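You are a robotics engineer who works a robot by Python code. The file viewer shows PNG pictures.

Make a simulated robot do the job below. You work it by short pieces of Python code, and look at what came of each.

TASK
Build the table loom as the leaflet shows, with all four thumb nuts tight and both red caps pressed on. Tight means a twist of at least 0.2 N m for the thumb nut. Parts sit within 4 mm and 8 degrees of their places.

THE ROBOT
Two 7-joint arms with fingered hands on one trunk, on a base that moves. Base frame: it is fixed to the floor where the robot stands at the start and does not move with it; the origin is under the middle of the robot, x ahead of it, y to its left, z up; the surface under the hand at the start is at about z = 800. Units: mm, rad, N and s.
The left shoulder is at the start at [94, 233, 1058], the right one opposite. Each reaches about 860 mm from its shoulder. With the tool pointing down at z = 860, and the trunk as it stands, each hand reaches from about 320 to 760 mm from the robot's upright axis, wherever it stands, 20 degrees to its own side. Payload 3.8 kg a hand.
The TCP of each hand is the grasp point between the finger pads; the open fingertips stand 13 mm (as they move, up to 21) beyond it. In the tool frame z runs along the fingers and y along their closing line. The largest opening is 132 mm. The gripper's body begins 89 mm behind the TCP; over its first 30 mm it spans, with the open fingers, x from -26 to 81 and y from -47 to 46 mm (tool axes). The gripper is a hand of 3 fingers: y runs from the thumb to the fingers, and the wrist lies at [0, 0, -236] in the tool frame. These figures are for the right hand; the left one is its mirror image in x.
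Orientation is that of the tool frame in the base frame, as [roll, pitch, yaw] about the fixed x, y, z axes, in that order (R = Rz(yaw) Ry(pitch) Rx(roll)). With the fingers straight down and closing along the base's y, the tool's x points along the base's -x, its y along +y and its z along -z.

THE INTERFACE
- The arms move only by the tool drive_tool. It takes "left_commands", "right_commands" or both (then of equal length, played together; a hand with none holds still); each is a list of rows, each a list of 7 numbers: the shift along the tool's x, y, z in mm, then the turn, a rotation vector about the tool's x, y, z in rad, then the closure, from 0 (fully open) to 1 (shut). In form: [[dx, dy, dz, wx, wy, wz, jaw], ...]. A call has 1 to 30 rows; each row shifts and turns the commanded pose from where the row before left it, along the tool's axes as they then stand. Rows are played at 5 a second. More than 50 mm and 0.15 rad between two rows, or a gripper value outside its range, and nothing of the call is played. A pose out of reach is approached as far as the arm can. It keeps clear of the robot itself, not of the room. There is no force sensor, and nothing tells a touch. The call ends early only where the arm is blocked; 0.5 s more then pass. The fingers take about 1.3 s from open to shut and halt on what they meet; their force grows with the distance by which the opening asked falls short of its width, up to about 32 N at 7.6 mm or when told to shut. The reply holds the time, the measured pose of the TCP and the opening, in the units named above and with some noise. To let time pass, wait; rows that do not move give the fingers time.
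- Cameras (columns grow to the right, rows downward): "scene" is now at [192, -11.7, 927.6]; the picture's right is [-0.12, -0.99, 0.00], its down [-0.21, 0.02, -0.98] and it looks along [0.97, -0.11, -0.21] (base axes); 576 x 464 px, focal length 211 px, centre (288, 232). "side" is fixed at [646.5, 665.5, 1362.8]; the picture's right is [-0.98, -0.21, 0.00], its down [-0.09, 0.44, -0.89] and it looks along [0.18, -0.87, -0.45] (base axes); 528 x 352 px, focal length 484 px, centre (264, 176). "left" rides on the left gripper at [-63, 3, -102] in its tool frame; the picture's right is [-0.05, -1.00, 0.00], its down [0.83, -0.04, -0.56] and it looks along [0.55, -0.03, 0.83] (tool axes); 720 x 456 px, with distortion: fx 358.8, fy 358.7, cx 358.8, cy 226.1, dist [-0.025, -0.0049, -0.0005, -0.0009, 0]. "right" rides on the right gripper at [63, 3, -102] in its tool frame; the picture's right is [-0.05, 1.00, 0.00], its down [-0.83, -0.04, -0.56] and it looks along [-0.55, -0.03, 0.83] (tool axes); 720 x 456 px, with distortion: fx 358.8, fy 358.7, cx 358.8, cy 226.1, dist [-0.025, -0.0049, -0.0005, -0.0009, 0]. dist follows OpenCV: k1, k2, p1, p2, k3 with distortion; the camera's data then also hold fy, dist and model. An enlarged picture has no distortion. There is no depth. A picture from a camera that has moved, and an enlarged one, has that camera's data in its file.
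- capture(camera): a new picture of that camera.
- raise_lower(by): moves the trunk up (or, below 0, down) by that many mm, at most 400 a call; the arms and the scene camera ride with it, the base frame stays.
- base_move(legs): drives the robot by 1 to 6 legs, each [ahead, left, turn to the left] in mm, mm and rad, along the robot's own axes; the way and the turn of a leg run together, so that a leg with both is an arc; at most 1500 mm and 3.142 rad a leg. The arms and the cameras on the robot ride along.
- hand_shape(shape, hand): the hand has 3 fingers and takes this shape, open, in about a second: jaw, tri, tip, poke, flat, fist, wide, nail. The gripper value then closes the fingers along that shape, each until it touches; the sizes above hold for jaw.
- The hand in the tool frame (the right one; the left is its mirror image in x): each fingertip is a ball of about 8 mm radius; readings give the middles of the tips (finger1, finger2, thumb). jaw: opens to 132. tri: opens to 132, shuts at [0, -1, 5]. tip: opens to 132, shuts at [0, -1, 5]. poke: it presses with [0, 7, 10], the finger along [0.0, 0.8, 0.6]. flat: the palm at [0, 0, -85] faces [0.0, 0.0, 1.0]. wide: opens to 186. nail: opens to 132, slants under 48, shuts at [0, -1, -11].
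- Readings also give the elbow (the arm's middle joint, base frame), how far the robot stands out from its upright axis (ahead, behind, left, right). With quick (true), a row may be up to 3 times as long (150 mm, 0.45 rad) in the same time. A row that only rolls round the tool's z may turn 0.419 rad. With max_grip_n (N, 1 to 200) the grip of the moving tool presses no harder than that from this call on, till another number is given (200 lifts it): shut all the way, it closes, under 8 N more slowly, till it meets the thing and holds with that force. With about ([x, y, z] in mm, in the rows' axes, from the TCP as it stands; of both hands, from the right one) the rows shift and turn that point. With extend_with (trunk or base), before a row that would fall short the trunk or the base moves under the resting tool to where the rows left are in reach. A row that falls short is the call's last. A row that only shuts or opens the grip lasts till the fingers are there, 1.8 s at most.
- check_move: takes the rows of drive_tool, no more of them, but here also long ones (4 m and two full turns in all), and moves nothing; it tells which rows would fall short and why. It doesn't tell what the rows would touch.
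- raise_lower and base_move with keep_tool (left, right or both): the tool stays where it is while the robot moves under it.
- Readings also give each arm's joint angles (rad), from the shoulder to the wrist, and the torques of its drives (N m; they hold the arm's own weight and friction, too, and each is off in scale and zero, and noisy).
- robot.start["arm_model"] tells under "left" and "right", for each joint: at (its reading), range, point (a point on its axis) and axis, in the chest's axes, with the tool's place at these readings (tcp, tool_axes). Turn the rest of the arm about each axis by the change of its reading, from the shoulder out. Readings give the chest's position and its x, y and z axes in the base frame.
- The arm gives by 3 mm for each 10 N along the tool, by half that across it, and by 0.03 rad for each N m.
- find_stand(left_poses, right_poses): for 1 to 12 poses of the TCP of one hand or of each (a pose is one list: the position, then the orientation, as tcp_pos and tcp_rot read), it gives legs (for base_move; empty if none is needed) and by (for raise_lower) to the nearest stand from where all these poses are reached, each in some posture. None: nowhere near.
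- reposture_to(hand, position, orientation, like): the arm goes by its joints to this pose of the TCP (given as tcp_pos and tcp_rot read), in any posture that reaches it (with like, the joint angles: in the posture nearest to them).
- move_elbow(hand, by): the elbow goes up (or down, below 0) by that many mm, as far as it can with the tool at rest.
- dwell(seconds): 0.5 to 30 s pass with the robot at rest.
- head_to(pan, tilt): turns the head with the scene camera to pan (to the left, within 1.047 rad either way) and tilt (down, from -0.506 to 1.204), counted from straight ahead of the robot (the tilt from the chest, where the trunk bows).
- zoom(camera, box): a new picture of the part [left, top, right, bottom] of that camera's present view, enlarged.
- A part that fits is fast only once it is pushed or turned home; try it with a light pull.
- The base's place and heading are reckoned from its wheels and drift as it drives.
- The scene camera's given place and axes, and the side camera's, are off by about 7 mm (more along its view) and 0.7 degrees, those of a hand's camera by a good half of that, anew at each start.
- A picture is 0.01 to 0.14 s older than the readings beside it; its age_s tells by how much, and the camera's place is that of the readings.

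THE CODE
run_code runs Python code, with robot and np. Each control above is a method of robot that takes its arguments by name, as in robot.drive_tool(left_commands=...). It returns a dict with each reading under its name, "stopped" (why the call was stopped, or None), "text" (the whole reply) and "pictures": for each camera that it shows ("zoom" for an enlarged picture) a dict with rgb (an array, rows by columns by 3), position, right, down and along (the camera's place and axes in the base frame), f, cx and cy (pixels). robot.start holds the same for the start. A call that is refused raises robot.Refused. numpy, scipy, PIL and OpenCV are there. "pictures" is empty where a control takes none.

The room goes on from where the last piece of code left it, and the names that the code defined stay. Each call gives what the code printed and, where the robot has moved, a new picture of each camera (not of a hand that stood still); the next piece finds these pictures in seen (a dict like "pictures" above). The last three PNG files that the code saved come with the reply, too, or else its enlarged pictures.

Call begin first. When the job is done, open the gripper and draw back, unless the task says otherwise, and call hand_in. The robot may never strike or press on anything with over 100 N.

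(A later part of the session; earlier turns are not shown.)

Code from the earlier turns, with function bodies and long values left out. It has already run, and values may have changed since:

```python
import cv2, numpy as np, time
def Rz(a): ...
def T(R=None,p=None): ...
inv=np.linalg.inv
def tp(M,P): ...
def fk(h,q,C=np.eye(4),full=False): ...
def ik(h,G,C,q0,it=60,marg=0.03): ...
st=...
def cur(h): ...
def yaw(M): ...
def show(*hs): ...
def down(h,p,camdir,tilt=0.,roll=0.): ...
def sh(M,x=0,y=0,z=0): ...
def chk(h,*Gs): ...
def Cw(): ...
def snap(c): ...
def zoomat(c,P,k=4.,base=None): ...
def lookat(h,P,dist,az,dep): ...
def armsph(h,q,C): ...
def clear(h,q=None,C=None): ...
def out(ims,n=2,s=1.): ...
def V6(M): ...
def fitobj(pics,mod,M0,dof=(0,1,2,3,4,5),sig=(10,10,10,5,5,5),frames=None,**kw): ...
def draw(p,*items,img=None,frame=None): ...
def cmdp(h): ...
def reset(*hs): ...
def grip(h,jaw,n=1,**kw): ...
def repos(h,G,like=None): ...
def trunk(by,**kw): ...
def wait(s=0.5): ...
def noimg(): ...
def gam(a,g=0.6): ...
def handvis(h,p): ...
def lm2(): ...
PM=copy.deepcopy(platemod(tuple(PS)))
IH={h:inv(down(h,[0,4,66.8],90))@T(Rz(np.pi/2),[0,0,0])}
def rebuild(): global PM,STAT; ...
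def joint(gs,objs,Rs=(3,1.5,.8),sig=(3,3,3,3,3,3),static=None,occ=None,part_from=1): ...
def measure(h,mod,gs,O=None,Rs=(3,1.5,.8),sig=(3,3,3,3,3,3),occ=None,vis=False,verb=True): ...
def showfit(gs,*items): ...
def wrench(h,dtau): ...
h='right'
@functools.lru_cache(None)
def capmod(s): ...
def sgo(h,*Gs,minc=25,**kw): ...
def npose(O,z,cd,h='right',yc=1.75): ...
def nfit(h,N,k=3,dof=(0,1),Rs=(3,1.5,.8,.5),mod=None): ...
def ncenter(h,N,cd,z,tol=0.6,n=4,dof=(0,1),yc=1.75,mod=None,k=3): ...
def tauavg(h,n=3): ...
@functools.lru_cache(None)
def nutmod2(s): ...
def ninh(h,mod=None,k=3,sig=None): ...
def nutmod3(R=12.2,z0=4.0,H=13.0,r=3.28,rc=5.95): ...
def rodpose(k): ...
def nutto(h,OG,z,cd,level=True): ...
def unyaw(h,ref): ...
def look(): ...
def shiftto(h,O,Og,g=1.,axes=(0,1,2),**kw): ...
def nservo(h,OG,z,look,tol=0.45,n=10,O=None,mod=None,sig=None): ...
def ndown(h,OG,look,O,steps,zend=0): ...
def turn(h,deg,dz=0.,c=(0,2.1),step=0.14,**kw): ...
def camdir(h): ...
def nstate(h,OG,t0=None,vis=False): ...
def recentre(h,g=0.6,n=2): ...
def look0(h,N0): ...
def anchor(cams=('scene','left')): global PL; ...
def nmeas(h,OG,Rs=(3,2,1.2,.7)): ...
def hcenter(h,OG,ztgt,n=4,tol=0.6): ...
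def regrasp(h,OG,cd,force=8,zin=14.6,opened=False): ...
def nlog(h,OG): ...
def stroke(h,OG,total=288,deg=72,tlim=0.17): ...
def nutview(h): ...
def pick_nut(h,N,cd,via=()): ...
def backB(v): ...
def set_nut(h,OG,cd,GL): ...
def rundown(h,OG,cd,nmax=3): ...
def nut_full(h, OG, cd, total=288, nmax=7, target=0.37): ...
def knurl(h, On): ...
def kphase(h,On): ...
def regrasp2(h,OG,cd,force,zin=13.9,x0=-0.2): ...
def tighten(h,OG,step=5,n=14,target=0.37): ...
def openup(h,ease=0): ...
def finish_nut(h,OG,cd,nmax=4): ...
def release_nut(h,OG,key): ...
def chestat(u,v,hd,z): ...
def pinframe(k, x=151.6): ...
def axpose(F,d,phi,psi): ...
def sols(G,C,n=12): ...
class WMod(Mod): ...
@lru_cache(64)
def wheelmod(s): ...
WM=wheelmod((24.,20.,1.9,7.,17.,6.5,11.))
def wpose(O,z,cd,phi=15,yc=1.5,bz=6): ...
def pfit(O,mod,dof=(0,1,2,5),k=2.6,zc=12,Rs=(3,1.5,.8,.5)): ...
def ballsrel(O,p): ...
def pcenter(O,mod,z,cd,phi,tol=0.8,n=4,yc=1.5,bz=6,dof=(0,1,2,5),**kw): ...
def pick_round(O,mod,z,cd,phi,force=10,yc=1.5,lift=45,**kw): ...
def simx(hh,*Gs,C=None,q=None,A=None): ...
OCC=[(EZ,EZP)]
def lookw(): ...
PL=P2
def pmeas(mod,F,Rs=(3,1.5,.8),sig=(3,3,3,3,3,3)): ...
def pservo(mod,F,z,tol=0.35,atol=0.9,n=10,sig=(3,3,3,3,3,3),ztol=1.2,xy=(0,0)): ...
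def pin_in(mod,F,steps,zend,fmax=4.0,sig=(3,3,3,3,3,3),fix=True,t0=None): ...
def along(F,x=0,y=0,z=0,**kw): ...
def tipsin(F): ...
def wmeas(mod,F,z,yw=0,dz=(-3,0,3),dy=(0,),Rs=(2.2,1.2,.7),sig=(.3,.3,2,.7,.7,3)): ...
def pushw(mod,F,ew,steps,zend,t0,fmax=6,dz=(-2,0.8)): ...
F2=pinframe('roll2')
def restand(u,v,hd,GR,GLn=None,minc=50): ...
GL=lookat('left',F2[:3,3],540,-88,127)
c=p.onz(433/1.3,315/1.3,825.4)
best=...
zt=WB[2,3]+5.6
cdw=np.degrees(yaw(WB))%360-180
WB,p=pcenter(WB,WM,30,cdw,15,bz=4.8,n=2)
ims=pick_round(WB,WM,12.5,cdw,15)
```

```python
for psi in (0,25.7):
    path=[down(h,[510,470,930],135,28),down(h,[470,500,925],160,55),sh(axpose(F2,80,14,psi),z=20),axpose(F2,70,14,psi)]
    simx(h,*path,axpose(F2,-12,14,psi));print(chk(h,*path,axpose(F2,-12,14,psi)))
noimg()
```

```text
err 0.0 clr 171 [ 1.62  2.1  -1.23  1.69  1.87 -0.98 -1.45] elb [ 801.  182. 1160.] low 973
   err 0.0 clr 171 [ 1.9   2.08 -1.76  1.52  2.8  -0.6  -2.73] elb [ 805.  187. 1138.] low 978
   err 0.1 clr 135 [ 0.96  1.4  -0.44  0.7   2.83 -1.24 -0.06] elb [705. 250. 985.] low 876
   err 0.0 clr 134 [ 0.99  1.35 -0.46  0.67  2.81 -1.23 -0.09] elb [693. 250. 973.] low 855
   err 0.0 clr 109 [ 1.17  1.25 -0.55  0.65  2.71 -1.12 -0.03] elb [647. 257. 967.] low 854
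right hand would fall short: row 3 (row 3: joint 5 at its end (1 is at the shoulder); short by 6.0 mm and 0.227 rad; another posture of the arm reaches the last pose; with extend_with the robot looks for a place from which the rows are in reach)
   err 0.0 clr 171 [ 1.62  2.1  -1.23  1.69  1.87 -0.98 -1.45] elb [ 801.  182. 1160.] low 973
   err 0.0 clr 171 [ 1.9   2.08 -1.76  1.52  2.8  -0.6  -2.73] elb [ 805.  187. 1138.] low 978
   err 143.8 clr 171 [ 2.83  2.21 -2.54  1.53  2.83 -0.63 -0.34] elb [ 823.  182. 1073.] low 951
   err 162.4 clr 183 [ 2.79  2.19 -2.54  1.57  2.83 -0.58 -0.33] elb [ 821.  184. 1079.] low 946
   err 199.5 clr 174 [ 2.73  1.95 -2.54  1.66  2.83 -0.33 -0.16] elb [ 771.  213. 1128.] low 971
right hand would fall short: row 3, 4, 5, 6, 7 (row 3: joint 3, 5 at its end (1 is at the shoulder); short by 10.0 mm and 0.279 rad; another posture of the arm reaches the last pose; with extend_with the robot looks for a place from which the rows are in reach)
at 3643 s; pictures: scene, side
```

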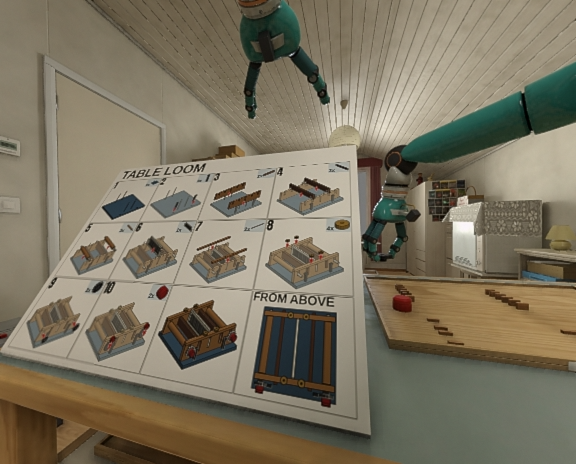

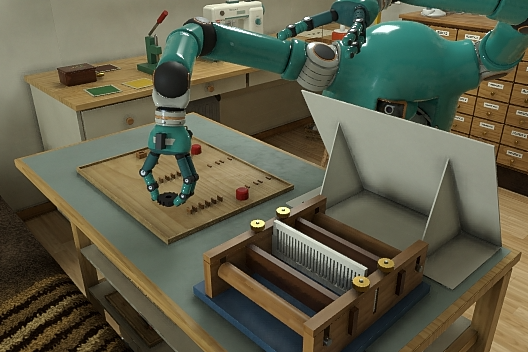

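```python
def jsim(hh,q0,q1,n=21):
    o=[]
    for t in np.linspace(0,1,n):
        q=(1-t)*np.array(q0)+t*np.array(q1);S=armsph(hh,q,Cw());M=fk(hh,q,Cw())
        So=armsph('left' if hh=='right' else 'right',np.array(st.r[('left' if hh=='right' else 'right')+'_joint angles']),Cw())
        dd=(np.linalg.norm(S[6:,None,:3]-So[None,6:,:3],axis=2)-S[6:,None,3]-So[None,6:,3]).min()
        o.append([*M[:3,3],clear(hh,q,Cw()),(S[:,2]-S[:,3]).min(),dd])
    return np.array(o)
for psi in (0,25.7):
    for q0 in ([0.68,1.68,-0.76,1.04,0.5,0.87,2.18],[1.3,1.7,-1.4,0.8,0.9,1.0,2.2],[1.6,1.6,-2.0,0.8,1.0,1.0,2.4]):
        r=ik('right',axpose(F2,-12,14,psi),Cw(),np.array(q0));print(psi,r[0].round(2),round(r[1],2),armsph(h,r[0],Cw())[5].round(0))
Gm=sh(axpose(F2,150,14,25.7),z=130,y=-60);r=ik('right',Gm,Cw(),np.array([1.2,1.8,-1.3,1.1,0.7,0.9,2.2]));qm=r[0];print(qm.round(2),r[1])
G0=down(h,[570,450,1020],125,25);o=simx(h,G0);print(jsim(h,o[-1][2],qm).round(0))
simx(h,sh(axpose(F2,80,14,25.7),z=20),axpose(F2,70,14,25.7),axpose(F2,-12,14,25.7),q=qm,A=Gm);noimg()
```

```text
0 [ 1.31  1.33 -1.02  0.66 -0.01  1.09  2.97] 0.01 [645. 263. 994.  75.]
0 [ 1.51  1.37 -1.55  0.66  0.39  1.12  2.83] 0.01 [ 634.  267. 1020.   75.]
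0 [ 1.71  1.34 -2.05  0.66  0.76  1.18  2.72] 0.01 [ 615.  269. 1039.   75.]
25.7 [ 1.17  1.42 -0.91  0.91  0.05  0.86  2.48] 0.0 [681. 258. 998.  75.]
25.7 [ 1.46  1.47 -1.49  0.91  0.48  0.9   2.28] 0.0 [ 665.  264. 1034.   75.]
25.7 [ 1.73  1.45 -1.99  0.91  0.8   0.98  2.15] 0.04 [ 644.  267. 1058.   75.]
[ 1.18  2.07 -1.3   1.37  0.58  1.05  2.3 ] 0.0016141502127457426
   err 0.0 clr 171 [ 1.73  2.21 -1.09  1.66  1.87 -1.32 -1.34] elb [ 825.  154. 1172.] low 975
[[ 569.  449. 1019.  171.  975.  186.]
 [ 566.  479. 1020.  171.  974.  188.]
 [ 565.  507. 1024.  171.  974.  191.]
 [ 563.  532. 1030.  171.  973.  194.]
 [ 561.  555. 1037.  171.  973.  198.]
 [ 558.  575. 1045.  171.  972.  202.]
 [ 555.  591. 1053.  171.  972.  207.]
 [ 550.  604. 1061.  171.  972.  213.]
 [ 543.  614. 1069.  171.  971.  219.]
 [ 536.  619. 1076.  171.  971.  225.]
 [ 527.  621. 1080.  171.  970.  231.]
 [ 517.  620. 1083.  171.  970.  226.]
 [ 507.  615. 1083.  171.  969.  220.]
 [ 497.  606. 1080.  172.  969.  215.]
 [ 487.  594. 1075.  172.  969.  210.]
 [ 478.  580. 1067.  172.  968.  207.]
 [ 471.  562. 1056.  172.  968.  205.]
 [ 467.  542. 1042.  172.  967.  206.]
 [ 465.  520. 1027.  172.  964.  209.]
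 [ 467.  496. 1011.  173.  953.  214.]
 [ 472.  470.  993.  173.  942.  220.]]
   err 0.0 clr 148 [ 1.22  1.63 -1.27  0.96  0.44  1.03  2.3 ] elb [ 720.  250. 1049.] low 870
   err 0.0 clr 143 [ 1.21  1.58 -1.28  0.93  0.45  1.02  2.28] elb [ 712.  253. 1035.] low 848
   err 0.0 clr 124 [ 1.35  1.46 -1.29  0.91  0.34  0.88  2.34] elb [ 671.  262. 1021.] low 846
at 3643 s; pictures: none, as the robot has not moved
```

```python
sgo(h,G0);qm=ik('right',Gm,Cw(),np.array([1.4,1.9,-1.5,1.3,0.75,1.05,2.2]))[0];print(qm.round(2),jsim(h,st.r[h+'_joint angles'],qm).min(0).round(0))
repos(h,Gm,like=[float(x) for x in qm]);show()
path=[sh(axpose(F2,85,14,25.7),z=20),axpose(F2,70,14,25.7)];print(chk(h,*path,axpose(F2,-12,14,25.7)))
sgo(h,*path);wait();show();noimg()
```

```text
[ 1.41  2.07 -1.48  1.36  0.51  1.03  2.34] [466. 448. 993. 170. 942. 188.]
Traceback (most recent call last):
  File "code240", line 2, in <module>
    repos(h,Gm,like=[float(x) for x in qm]);show()
    ~~~~~^^^^^^^^^^^^^^^^^^^^^^^^^^^^^^^^^^
Refused: it found no way there; nothing moved
at 3644 s; pictures: scene, right, side
```

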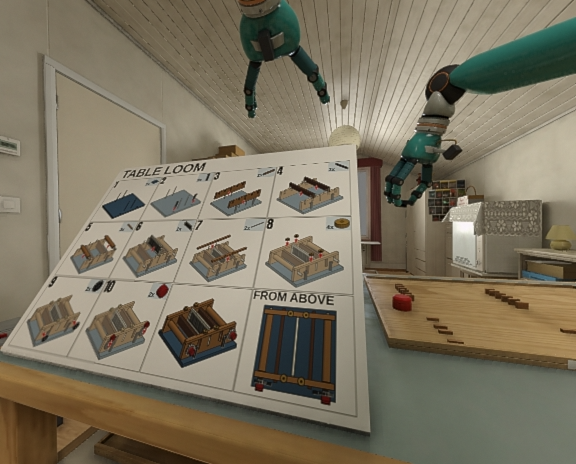

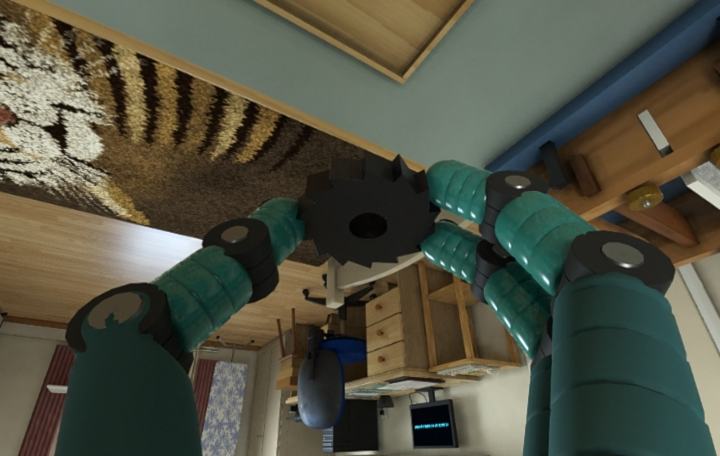

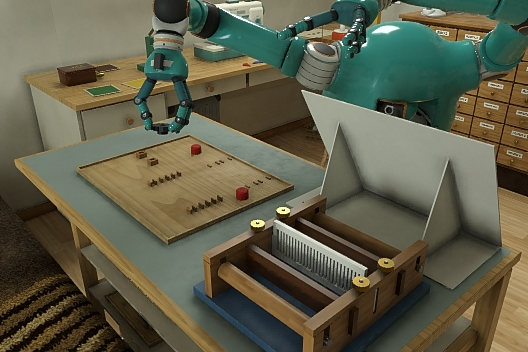

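```python
def jway(hh,qs,n=8):
    q0=np.array(st.r[hh+'_joint angles']);W_=[];E=inv(fk(hh,q0,Cw()))@cmdp(hh)
    for q1 in qs:
        for t in np.linspace(0,1,n+1)[1:]: W_.append(fk(hh,(1-t)*q0+t*np.array(q1),Cw())@E)
        q0=np.array(q1)
    return W_
Ws=jway(h,[qm],12);print(np.array(st.r[h+'_joint angles']))
print(chk(h,*Ws,*path,axpose(F2,-12,14,25.7)) if 'path' in globals() else '')
path=[sh(axpose(F2,85,14,25.7),z=20),axpose(F2,70,14,25.7)]
print(chk(h,*Ws,*path,axpose(F2,-12,14,25.7)));simx(h,*Ws,*path);noimg()
```

```text
[ 1.787  2.21  -1.122  1.663  1.85  -1.339 -1.335]
every row is in reach
every row is in reach
   err 0.0 clr 170 [ 1.76  2.19 -1.16  1.63  1.74 -1.14 -1.03] elb [ 821.  158. 1165.] low 973
   err 0.0 clr 170 [ 1.74  2.18 -1.19  1.61  1.62 -0.95 -0.73] elb [ 818.  161. 1164.] low 973
   err 0.0 clr 170 [ 1.72  2.17 -1.23  1.58  1.51 -0.75 -0.42] elb [ 816.  164. 1163.] low 973
   err 0.0 clr 170 [ 1.72  2.15 -1.28  1.56  1.39 -0.56 -0.12] elb [ 812.  169. 1159.] low 973
   err 0.0 clr 170 [ 1.73  2.14 -1.34  1.53  1.29 -0.37  0.17] elb [ 811.  172. 1156.] low 973
   err 0.0 clr 170 [ 1.77  2.13 -1.42  1.51  1.23 -0.19  0.4 ] elb [ 810.  174. 1152.] low 974
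   err 0.1 clr 171 [ 1.41  2.13 -1.21  1.48  1.28  0.08  0.63] elb [ 800.  176. 1167.] low 967
   err 0.0 clr 172 [ 1.17  2.13 -1.09  1.45  1.18  0.31  0.98] elb [ 790.  179. 1174.] low 964
   err 0.0 clr 174 [ 1.06  2.13 -1.07  1.42  1.06  0.51  1.31] elb [ 786.  181. 1175.] low 963
   err 0.0 clr 175 [ 0.98  2.11 -1.05  1.4   0.94  0.71  1.63] elb [ 782.  186. 1171.] low 962
   err 0.0 clr 176 [ 0.9   2.1  -1.04  1.37  0.82  0.9   1.94] elb [ 779.  189. 1168.] low 962
   err 0.0 clr 177 [ 0.83  2.09 -1.03  1.35  0.69  1.08  2.25] elb [ 777.  192. 1165.] low 961
   err 0.0 clr 153 [ 0.97  1.6  -0.87  0.93  0.24  1.02  2.41] elb [ 732.  244. 1029.] low 872
   err 0.0 clr 147 [ 1.    1.54 -0.88  0.91  0.21  1.    2.39] elb [ 721.  247. 1014.] low 852
at 3644 s; pictures: scene, side
```

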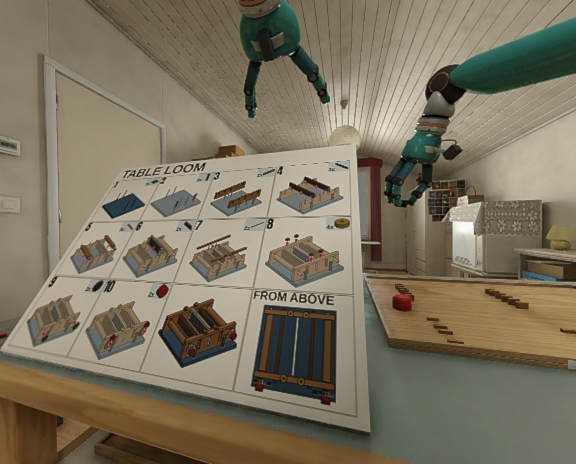

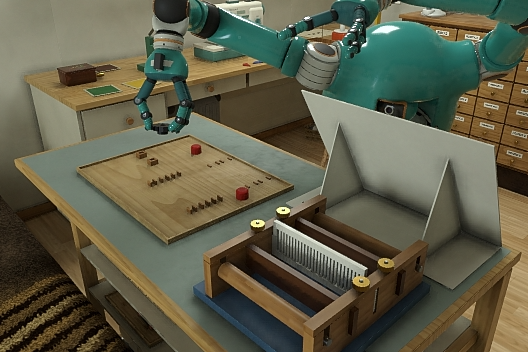

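```python
ok=sgo(h,*Ws,rstep=0.1);wait();print(ok);show()
O3,p_=pfit(cur(h)@IH[h],WM,dof=(0,1,2,3,4,5));I2=inv(handvis(h,p_))@O3;print('in hand',V6(inv(IH[h])@I2).round(1),st.q);IH[h]=I2
print(chk(h,*path,axpose(F2,-12,14,25.7)));simx(h,*path,axpose(F2,-12,14,25.7));noimg()
```

```text
True
robot [ 528. -294.] 139.6 chest z 1043.9 out [603.0, 280.0, 300.0, 740.0] t 3653.7
left [ 317.3  275.9 1201.1] x [ 0.013 -0.334 -0.942] z [-0.035  0.942 -0.334] w 131.8 q [ 2.62  0.42 -1.28  1.39  1.08 -0.9   2.65] elb [ 146. -184. 1227.]
right [472.3 469.6 992.8] x [-0.232 -0.432  0.871] z [-0.972  0.071 -0.224] w 39.0 q [ 2.92  2.26 -2.44  1.34  2.88 -0.98 -0.36] elb [ 824.  179. 1058.]
in hand [-0.2  1.1  0.7 -1.2 -0.4  0.6] (103, 0.04800102095362338, 0.9902912621359223)
right hand would fall short: row 1, 2, 3 (row 1: joint 1, 5 at its end (1 is at the shoulder); short by 136.0 mm and 0.0 rad; another posture of the arm reaches the last pose; with extend_with the robot looks for a place from which the rows are in reach)
   err 132.3 clr 182 [ 2.94  2.29 -2.54  1.47  2.83 -0.75 -0.37] elb [ 827.  176. 1044.] low 945
   err 152.5 clr 182 [ 2.94  2.31 -2.54  1.5   2.83 -0.73 -0.37] elb [ 830.  173. 1039.] low 939
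   err 190.7 clr 180 [ 2.94  2.18 -2.54  1.59  2.83 -0.58 -0.26] elb [ 810.  191. 1071.] low 976
at 3654 s; pictures: scene, right, side
```

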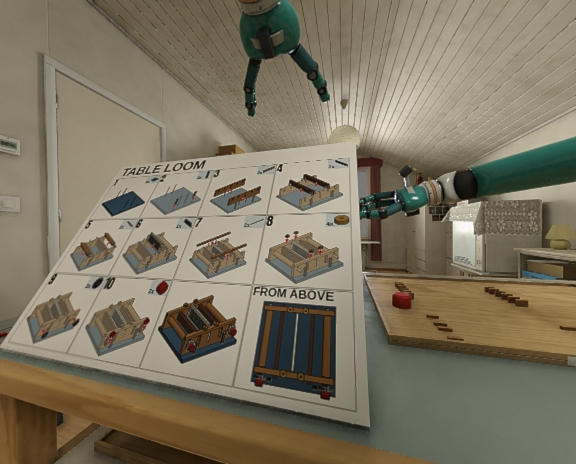

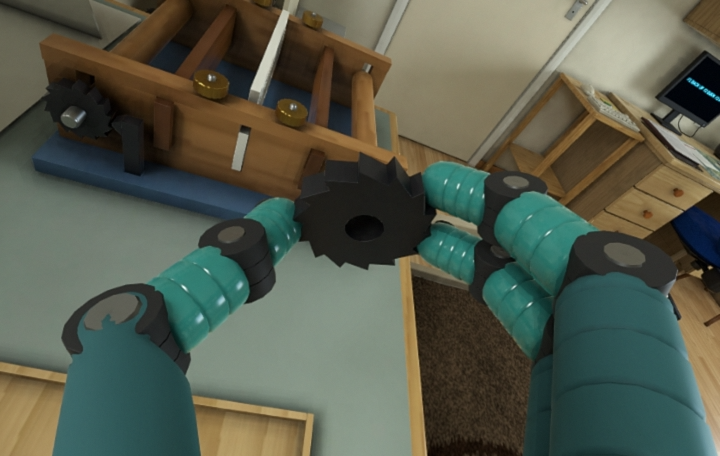

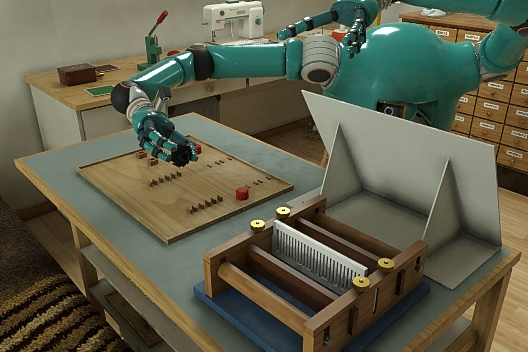

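```python
q0=np.array(st.r[h+'_joint angles']);qm=ik('right',sh(Gm,z=15),Cw(),np.array([1.4,1.9,-1.5,1.3,0.75,1.05,2.2]))[0];print(qm.round(2));print(jsim(h,q0,qm,13).round(0));noimg()
```

```text
[ 1.44  2.09 -1.45  1.37  0.47  1.03  2.4 ]
[[ 472.  470.  992.  181.  940.  220.]
 [ 504.  517.  959.  179.  911.  251.]
 [ 544.  562.  945.  177.  896.  284.]
 [ 583.  601.  950.  175.  898.  312.]
 [ 614.  632.  972.  173.  917.  329.]
 [ 630.  652. 1005.  171.  947.  328.]
 [ 629.  661. 1041.  170.  977.  325.]
 [ 611.  656. 1073.  169.  975.  314.]
 [ 580.  639. 1092.  168.  973.  291.]
 [ 543.  609. 1096.  167.  970.  266.]
 [ 508.  570. 1081.  167.  968.  243.]
 [ 482.  522. 1051.  167.  966.  225.]
 [ 472.  470. 1008.  168.  957.  214.]]
at 3654 s; pictures: none, as the robot has not moved
```

```python
def jmove(hh,q1,ts):
    q0=np.array(st.r[hh+'_joint angles'])
    for t in ts:
        q=(1-t)*q0+t*np.array(q1);repos(hh,fk(hh,q,Cw()),like=[float(x) for x in q]);qa=np.array(st.r[hh+'_joint angles']);print(t,qa.round(2),(qa-q).round(2))
        if np.abs(qa-q).max()>0.6: print('posture differs');return False
    return True
ok=jmove(h,qm,(0.3,0.65,1.0));wait();show()
O3,p_=pfit(cur(h)@IH[h],WM,dof=(0,1,2,3,4,5));I2=inv(handvis(h,p_))@O3;print('in hand',V6(inv(IH[h])@I2).round(1),st.q);IH[h]=I2
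print(chk(h,*path,axpose(F2,-12,14,25.7)));simx(h,*path,axpose(F2,-12,14,25.7));noimg()
```

```text
0.3 [ 2.42  2.19 -2.13  1.35  2.21 -0.36  0.44] [-0.05 -0.01  0.02 -0.    0.05  0.02 -0.03]
0.65 [ 1.95  2.14 -1.81  1.36  1.35  0.33  1.39] [-0.   -0.01 -0.01  0.    0.04  0.01 -0.04]
1.0 [ 1.4   2.09 -1.43  1.36  0.48  1.04  2.39] [-0.04 -0.    0.02 -0.01  0.01  0.01 -0.01]
robot [ 528. -294.] 139.6 chest z 1048.8 out [603.0, 280.0, 300.0, 741.0] t 3660.9
left [ 317.2  275.8 1201.2] x [ 0.013 -0.334 -0.942] z [-0.035  0.942 -0.334] w 131.8 q [ 2.6   0.42 -1.29  1.4   1.07 -0.89  2.67] elb [ 148. -183. 1225.]
right [ 475.   470.3 1016. ] x [-0.22  -0.431  0.875] z [-0.975  0.065 -0.213] w 38.3 q [ 1.4   2.09 -1.43  1.36  0.48  1.04  2.39] elb [ 797.  185. 1156.]
in hand [-0.9 -0.9 -0.6  0.6  1.   0.5] (102, 0.04461462443512653, 1.0)
every row is in reach
   err 0.1 clr 145 [ 1.36  1.65 -1.5   0.95  0.55  1.07  2.25] elb [ 717.  251. 1059.] low 873
   err 0.0 clr 140 [ 1.35  1.59 -1.5   0.93  0.56  1.05  2.23] elb [ 704.  255. 1045.] low 850
   err 0.0 clr 120 [ 1.47  1.47 -1.49  0.91  0.48  0.9   2.28] elb [ 664.  264. 1033.] low 851
at 3661 s; pictures: scene, right, side
```

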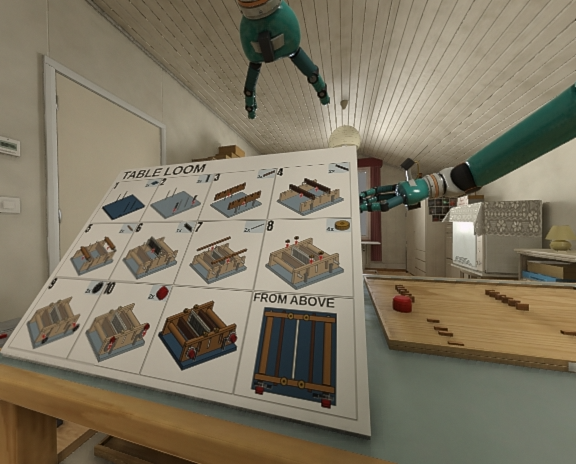

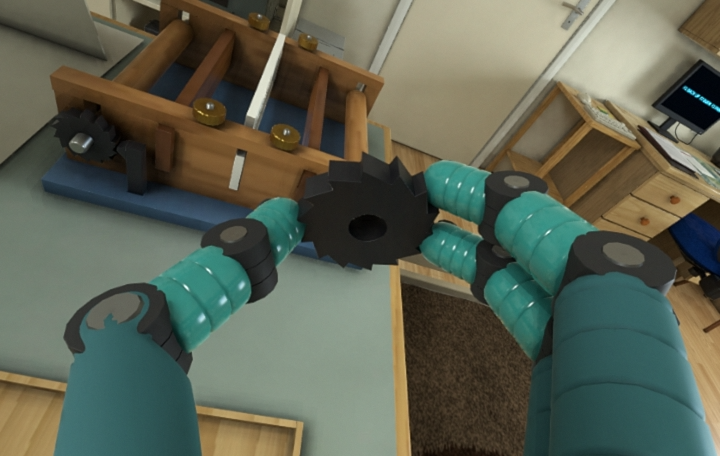

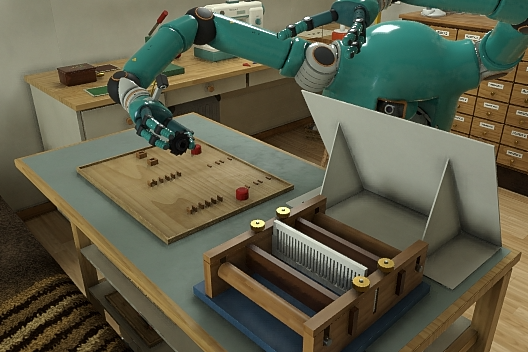

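```python
sgo(h,*path);wait();st.cams=('left',)
def refitPL(Rs=(10,7,5,3,1.5)):
    global PL
    ps=[snap(h),zoomat('left',tp(PL,[60,0,40]),1.8)]
    P2=fitobj(ps,PM,PL,dof=(0,1,2,5),Rs=Rs,verb=False);print('PL',V6(inv(PL)@P2).round(2),st.q);PL=P2;rebuild()
refitPL();F2=pinframe('roll2');O,e=pmeas(WM,F2,Rs=(6,4,2.5,1.5,.8));print(e.round(2),st.q,st.qs,st.cx.round(2));showfit(st.gs,(WM,O));show();noimg()
```

```text
PL [ 1.04 -0.63  0.16 -0.    0.    0.05] (1425, 0.34368914752914886, 0.46807017543859647)
[ 1.24 -2.41 49.26  0.09  0.48 27.17] (201, 0.10248708822342019, 0.7910447761194029) (1635, 0.2703609981871541, 0.5327217125382263) [[-1.86 -0.83  0.94  0.07 -0.2  -0.08]
 [-2.94 -0.22 -0.96  0.04  0.34 -0.19]]
robot [ 528. -294.] 139.6 chest z 1048.8 out [671.0, 280.0, 300.0, 733.0] t 3663.7
left [ 317.2  276.  1201.1] x [ 0.014 -0.334 -0.942] z [-0.037  0.942 -0.334] w 131.8 q [ 2.6   0.42 -1.29  1.4   1.07 -0.89  2.67] elb [ 148. -183. 1225.]
right [389.6 529.9 865.7] x [-0.229 -0.432  0.872] z [-0.973  0.07  -0.221] w 38.3 q [ 1.32  1.58 -1.44  0.91  0.52  1.04  2.25] elb [ 705.  255. 1044.]
at 3664 s; pictures: scene, right, side, o0353.png
```

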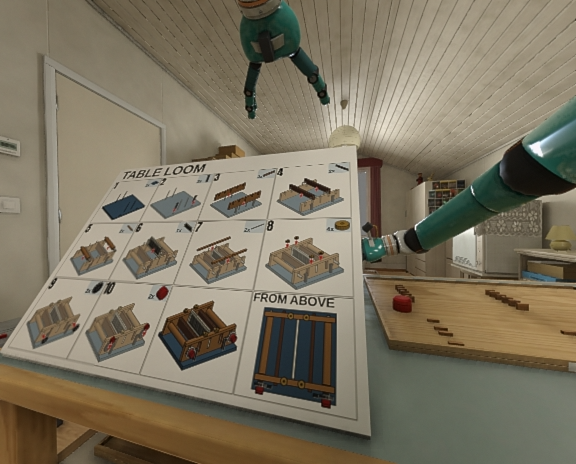

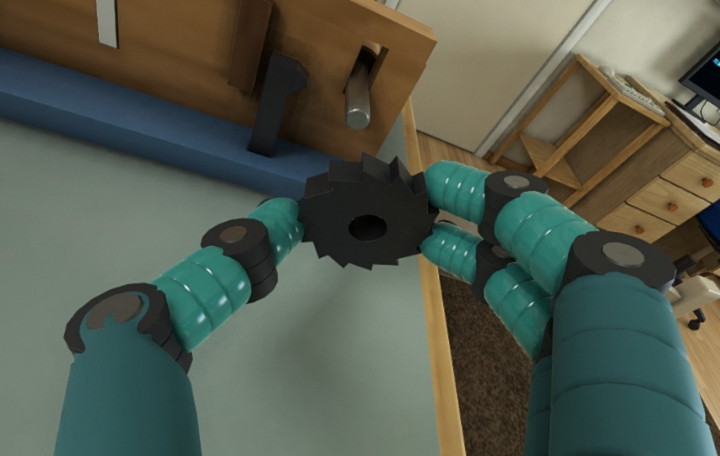

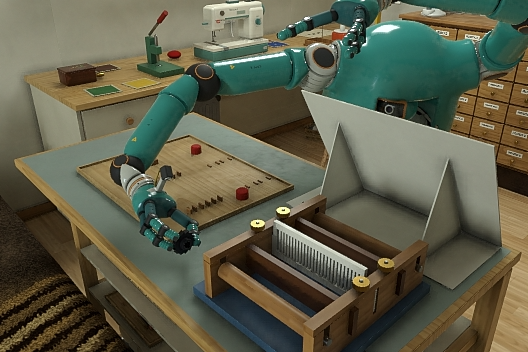

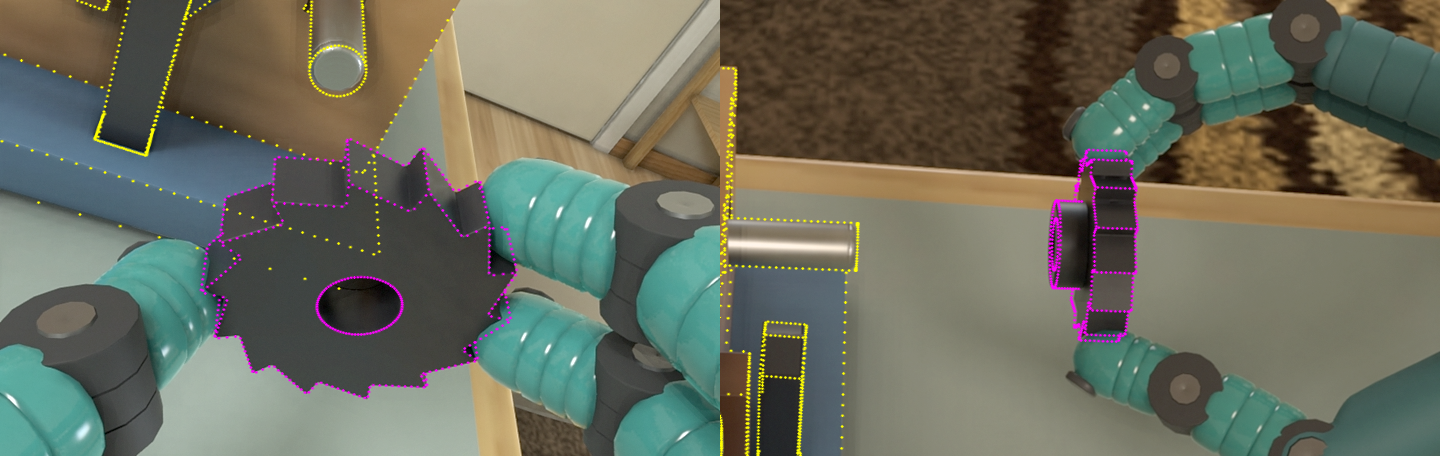

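```python
O,e,ok=pservo(WM,F2,20,tol=1.5,n=2);O,e,ok=pservo(WM,F2,8,tol=0.8,n=3);O,e,ok=pservo(WM,F2,3,tol=0.4,n=8)
if ok: O,e=pin_in(WM,F2,[2,2,2,2,2.5,2.5],-10)
showfit(st.gs,(WM,O));noimg()
```

```text
e [ 1.34 -2.44 49.42 -0.22  0.64 27.32] in=0.80/0.53
  e [ 0.2  -3.35 21.86  0.39  0.87 26.79] in=0.78/0.53
  e [ 0.17 -3.47 22.1   0.37  0.83 26.78] in=0.77/0.52
  e [-0.05  5.3   7.19  0.31 -0.44 27.04] in=0.77/0.56
  e [-0.88  0.43  8.17 -0.57 -0.55 27.53] in=0.76/0.56
  e [-0.9   0.45  8.27 -0.53 -0.51 27.47] in=0.79/0.56
  e [ 0.06 -1.46  3.69 -0.34  0.52 27.02] in=0.79/0.52
  e [ 0.1   0.14  3.69 -0.41  0.4  27.46] in=0.83/0.53
  e [-0.69 -0.06  1.13 -0.04 -0.17 27.55] IH [ 2.5  2.4 15.8] F [-0.2 -0.4 -0.1] in=0.77
  e [ 0.    0.1  -0.6  -0.27  0.28 27.44] IH [ 2.3  2.3 16.1] F [0.2 0.7 0.3] in=0.82
  e [-0.97 -2.75 -2.42  0.29  1.2  27.71] IH [ 1.1  1.8 16.9] F [0.2 0.3 0.6] in=0.81
  e [ 0.02  1.18 -5.97 -0.23  0.08 28.49] IH [ 2.   2.6 15.6] F [ 0.4 -2.6  1.4] in=0.83
  e [ 0.03 -1.5  -8.28 -0.14 -0.03 28.4 ] IH [ 1.4  1.8 16.3] F [-0.9 -0.6  0.4] in=0.78
  e [-0.01 -0.26 -9.48 -0.14  0.67 28.46] IH [ 1.6  2.3 15.5] F [-0.3 -2.2  1.4] in=0.74
at 3700 s; pictures: scene, right, side, o0355.png
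```

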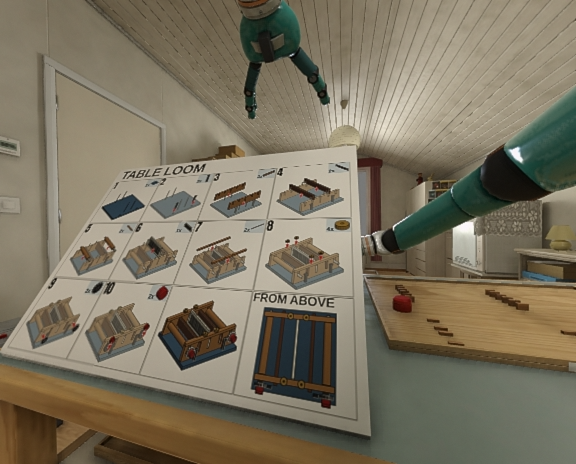

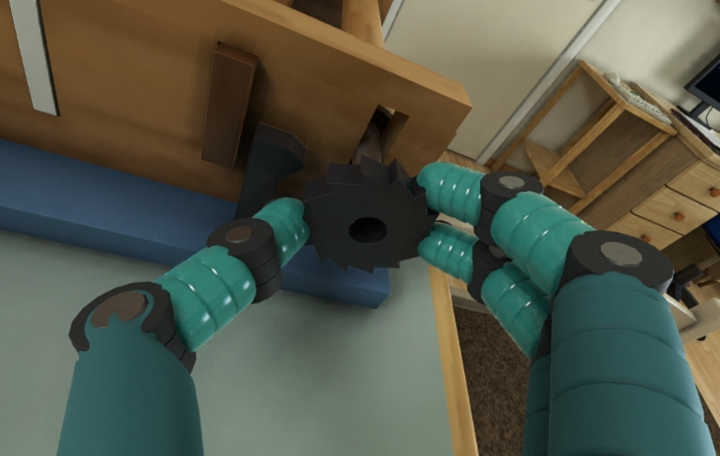

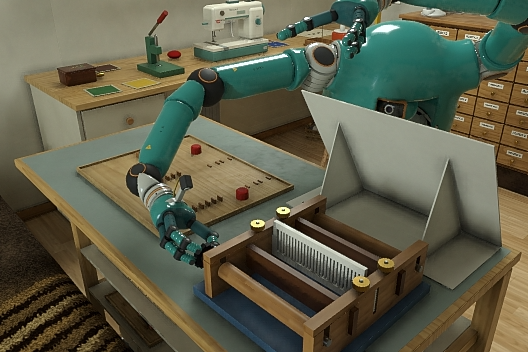

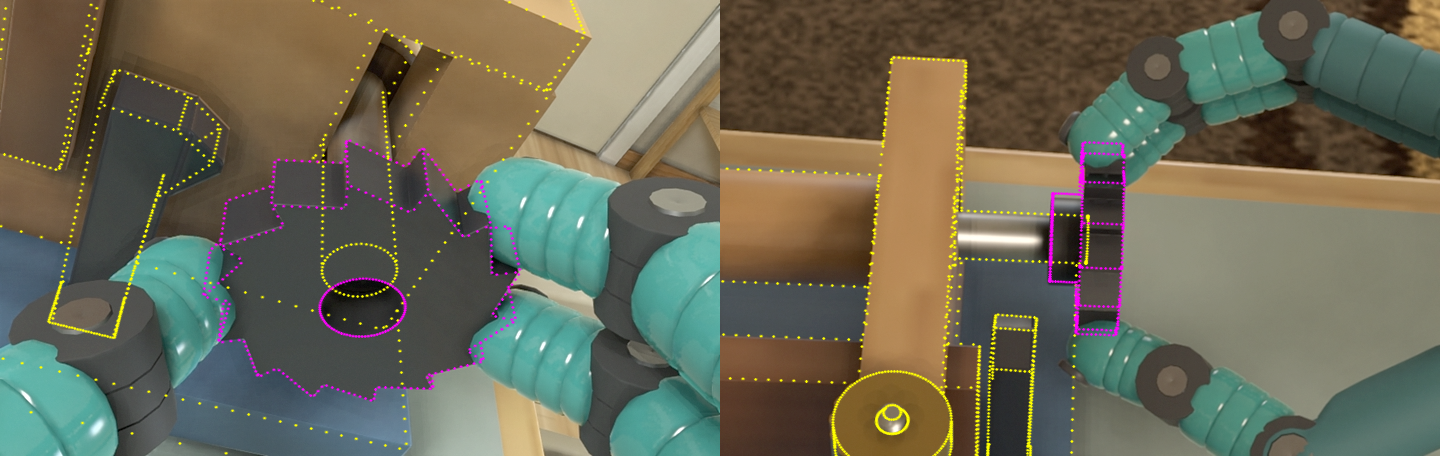

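```python
O,e=pin_in(WM,F2,[2,1.8],-13.2,t0=st.t0,fmax=5,fix=False)
grip(h,0.57);wait();reset(h)
O,ew=wmeas(WM,F2,e[2],e[5],dz=(0,));print(ew.round(2),st.q)
along(F2,z=26,step=4);grip(h,0.885);wait()
O,ew=wmeas(WM,F2,ew[2],ew[5],dz=(0,));B,Hh=tipsin(F2);print(ew.round(2),st.q,'\n',B.round(1),Hh[:3,3].round(1));showfit(st.gs,(WM,O));show();noimg()
```

```text
e [ -0.41  -1.95 -11.59  -1.4    2.08  28.46] IH [ 0.4  2.1 16.7] F [-0.1 -0.4  0.9] in=0.92
  e [ -0.69  -1.7  -12.49  -1.29   2.11  28.23] IH [ 0.5  2.  16.5] F [-0.2  0.3  1.5] in=0.90
[ -0.22  -0.1  -13.    -0.89  -0.49  27.01] (130, 0.29864701053553205, 0.5)
[ -0.03   0.11 -13.63  -1.06  -2.23  28.55] (152, 0.2572016713632705, 0.5394736842105263) 
 [[ 16.8  -5.6  22.6]
 [ -4.1 -17.   27.1]
 [ -7.6  18.7  26.5]] [ 0.8  3.2 30.2]
robot [ 528. -294.] 139.6 chest z 1048.8 out [689.0, 280.0, 300.0, 705.0] t 3715.1
left [ 317.3  275.9 1201.1] x [ 0.013 -0.334 -0.942] z [-0.035  0.942 -0.334] w 131.8 q [ 2.6   0.42 -1.29  1.4   1.07 -0.89  2.67] elb [ 148. -183. 1225.]
right [354.  524.  863.7] x [-0.224 -0.431  0.874] z [-0.974  0.072 -0.214] w 15.1 q [ 1.35  1.55 -1.4   0.96  0.49  0.95  2.25] elb [ 692.  259. 1041.]
at 3715 s; pictures: scene, right, side, o0357.png
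```

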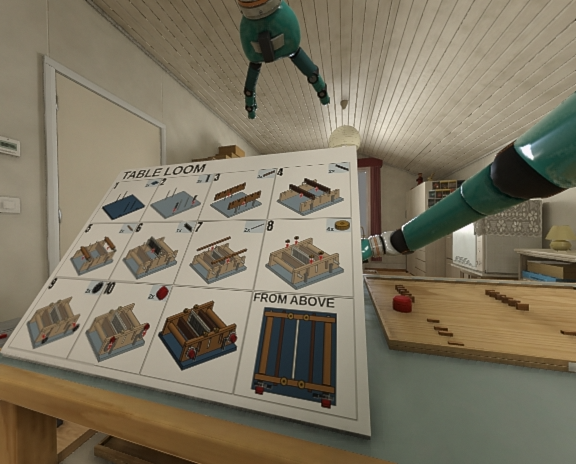

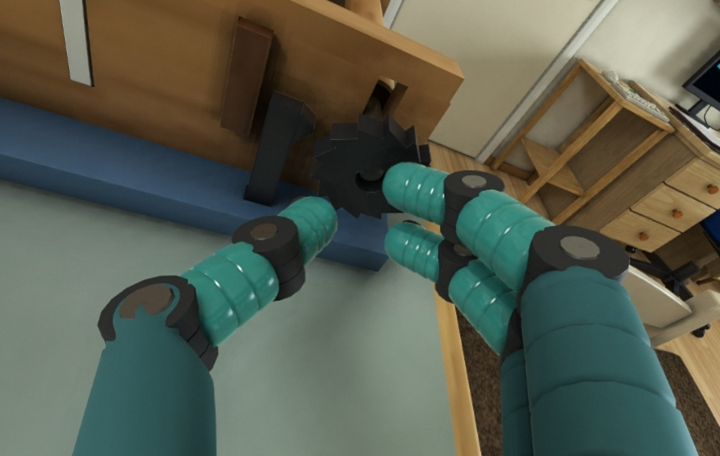

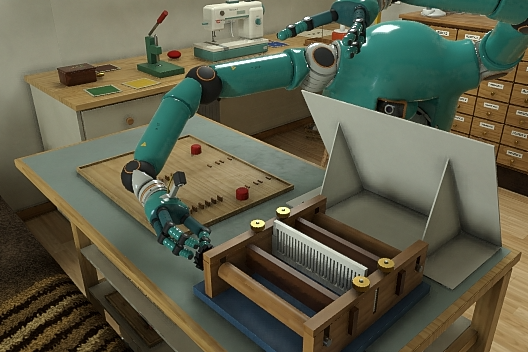

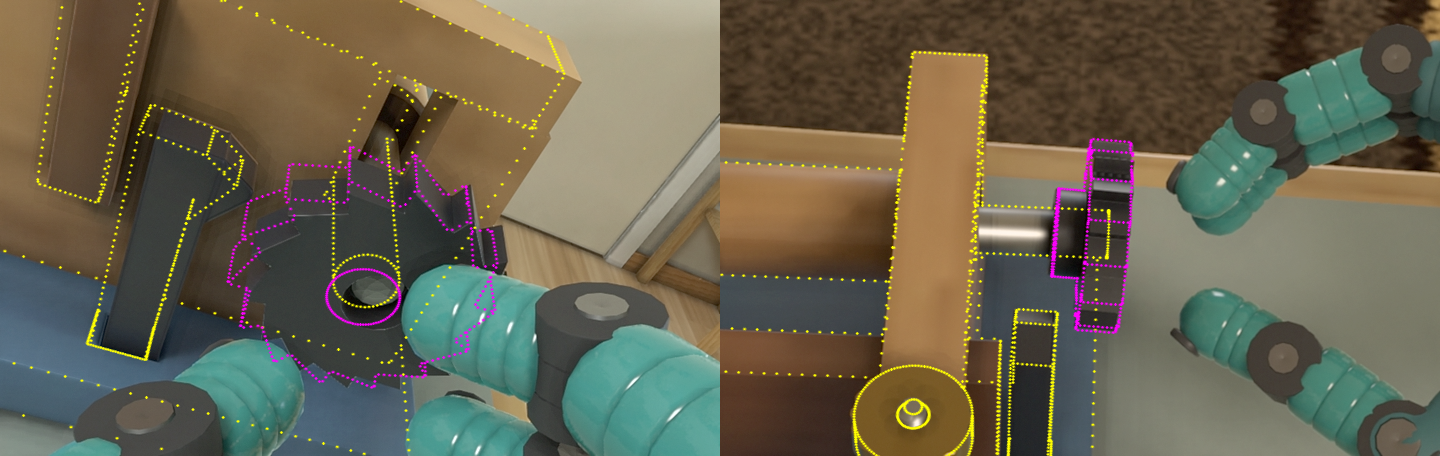

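```python
st.D={}
_lookw=lookw
def lookw():
    gs=_lookw()
    for g in gs:
        p=g[0];p.fix=None;D0=st.D.get(p.cam,np.eye(4));best=None
        for Dk,Rs in ((D0,(3,2,1.3)),(np.eye(4),(8,6,4,2.5,1.3))):
            M=fitobj([p],PM,inv(Dk)@PL,dof=(0,1,2),Rs=Rs,verb=False);sc=st.q[0]*st.q[2]
            if best is None or sc>best[0]: best=(sc,M)
            if Dk is D0 and st.q[2]>0.5 and p.cam in st.D: break
        D=PL@inv(best[1]);st.D[p.cam]=D;K=D@p.pose()
        for q in g: q.fix=K
        for q in g: q.fix0=K
    return gs
def pmeas(mod,F,Rs=(3,1.5,.8),sig=(3,3,3,3,3,3)):
    wait();st.gs=lookw();O=measure(h,mod,st.gs,O=handvis(h,st.gs[0][0])@IH[h],Rs=Rs,occ=OCC,verb=False,sig=sig);E=inv(F)@O
    e=np.r_[E[:3,3],np.degrees([-E[1,2],E[0,2]]),np.degrees(yaw(E))];return O,e
def wmeas(mod,F,z,yw=0,dz=(-3,0,3),dy=(0,),Rs=(2.2,1.2,.7),sig=(.3,.3,2,.7,.7,3)):
    O=F@T(Rz(np.radians(yw)),[0,0,z]);I0=IH[h].copy();IH[h]=inv(cur(h))@O;st.gs=lookw();IH[h]=I0;best=None
    for d in dz:
      for a in dy:
        for g in st.gs:
            for p in g: p.fix=p.fix0
        O1=joint(st.gs,[(mod,O@T(Rz(np.radians(a)),[0,0,d]),sig)],Rs=Rs,occ=OCC)[0]
        sc=st.q[0]*st.q[2]
        if best is None or sc>best[0]: best=(sc,O1,st.q,st.qs,[[p.fix for p in g] for g in st.gs])
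    _,O,st.q,st.qs,fx=best
    for g,f in zip(st.gs,fx):
        for p,k in zip(g,f): p.fix=k
    E=inv(F)@O
    return O,np.r_[E[:3,3],np.degrees([-E[1,2],E[0,2]]),np.degrees(yaw(E))]
p=snap(h);K0=p.pose().copy();p.fix=sh(K0,x=5);print(p.pose()[:3,3]-K0[:3,3])
O,ew=wmeas(WM,F2,ew[2],ew[5],dz=(0,));B,Hh=tipsin(F2);print(ew.round(2),st.q,st.qs,'\n',B.round(1),Hh[:3,3].round(1),{k:(tp(v,PL[:3,3])-PL[:3,3]).round(1) for k,v in st.D.items()});showfit(st.gs,(WM,O));noimg()
```

```text
[5. 0. 0.]
[  0.12   0.07 -13.74  -0.84  -2.1   32.71] (172, 0.27822076761524084, 0.5348837209302325) (1792, 0.2563527061061741, 0.5496651785714286) 
 [[ 16.   -2.8  20.8]
 [ -4.8 -14.3  25.3]
 [ -8.5  21.4  24.7]] [-0.   6.  28.3] {'right': array([-1.3, -3.4, -0.7]), 'left': array([-0.1,  0.2, -0.2])}
at 3715 s; pictures: o0359.png
```

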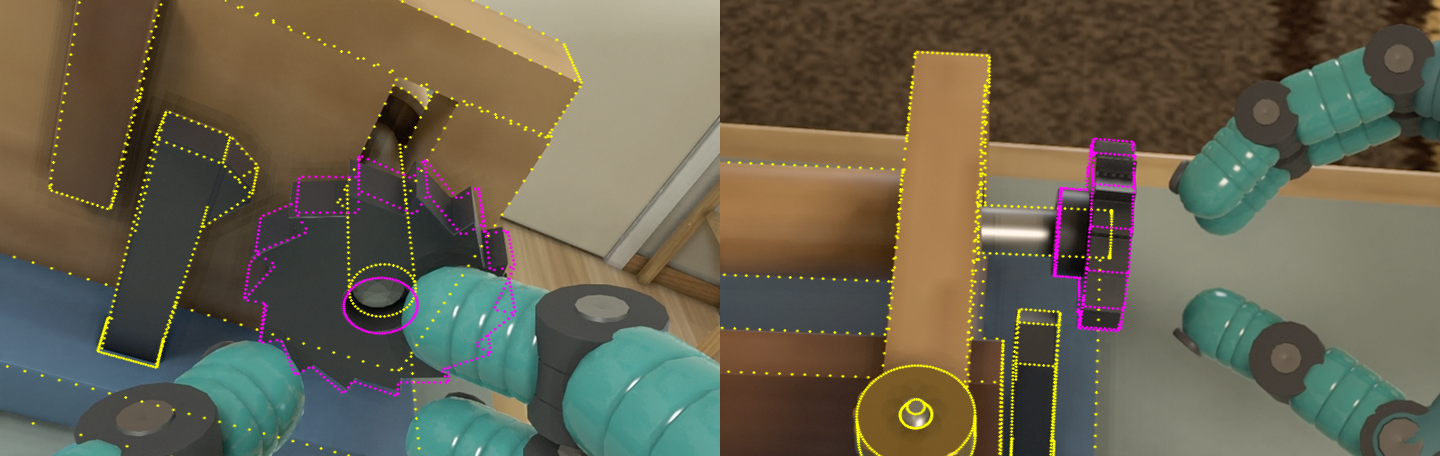

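```python
O,ew=wmeas(WM,F2,ew[2],27,dz=(0,),dy=(-3,0,3),sig=(.7,.7,2,1,1,3));B,Hh=tipsin(F2);print(ew.round(2),st.q,Hh[:3,3].round(1))
along(F2,x=1.2-Hh[0,3],y=1.0-Hh[1,3],z=-6);t0=tauavg(h,2)
O,ew=wmeas(WM,F2,ew[2],ew[5],dz=(0,),sig=(.7,.7,2,1,1,3));B,Hh=tipsin(F2);print(ew.round(2),st.q,Hh[:3,3].round(1),B.round(1))
def pushw(mod,F,ew,steps,zend,t0,fmax=6):
    for d in steps:
        d=min(d,ew[2]-zend)
        if d<0.6: break
        along(F,z=-d,step=2.5);f=F[:3,:3].T@wrench(h,tauavg(h,2)-t0)[:3]
        O,ew=wmeas(mod,F,ew[2]-d/2,ew[5],dz=(-d/2,d/2),sig=(.7,.7,2,1,1,3));B,Hh=tipsin(F);print('  e',ew.round(1),'tips z',B[:,2].round(1),'xy',Hh[:2,3].round(1),'F',f.round(1),'in=%.2f/%.2f'%(st.q[2],st.qs[2]))
        if f[2]>fmax: print('  force');break
    return O,ew
O,ew=pushw(WM,F2,ew,[3,3,3,3,3],-29.3,t0);showfit(st.gs,(WM,O));noimg()
```

```text
[  0.4    0.27 -13.81  -0.87  -3.29  35.7 ] (208, 0.15329307639966439, 0.7692307692307693) [ 0.1  6.  28.4]
[  0.27   0.23 -13.84  -0.94  -3.41  35.87] (207, 0.1419404782143774, 0.7874396135265701) [ 3.2  1.1 21.6] [[ 19.2  -7.7  14. ]
 [ -1.7 -19.2  18.6]
 [ -5.3  16.5  18. ]]
  e [ -0.1   0.8 -14.3   1.9  -0.9  35.9] tips z [11.2 15.7 15.2] xy [ 3.2 -0. ] F [-0.1  0.4  0.2] in=0.77/0.55
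  e [ -0.4   0.5 -18.6   0.5   0.1  37. ] tips z [ 7.1 11.6 11.1] xy [2.2 0.2] F [-0.2 -0.2  0.5] in=0.76/0.54
  e [ -0.3   0.6 -20.5   0.4  -0.3  38.1] tips z [4.7 9.3 8.7] xy [2.3 0.5] F [0.1 0.9 0.7] in=0.74/0.53
  e [ -0.4   0.5 -23.5   0.4  -0.1  39.2] tips z [1.7 6.2 5.7] xy [2.3 0.1] F [-0.2  0.4  0.7] in=0.79/0.54
  e [ -0.4   0.5 -26.1   0.2  -0.2  41.2] tips z [-1.1  3.4  2.9] xy [2.2 0.6] F [-0.2  0.5  0.8] in=0.79/0.54
at 3738 s; pictures: scene, right, side, o0361.png
```

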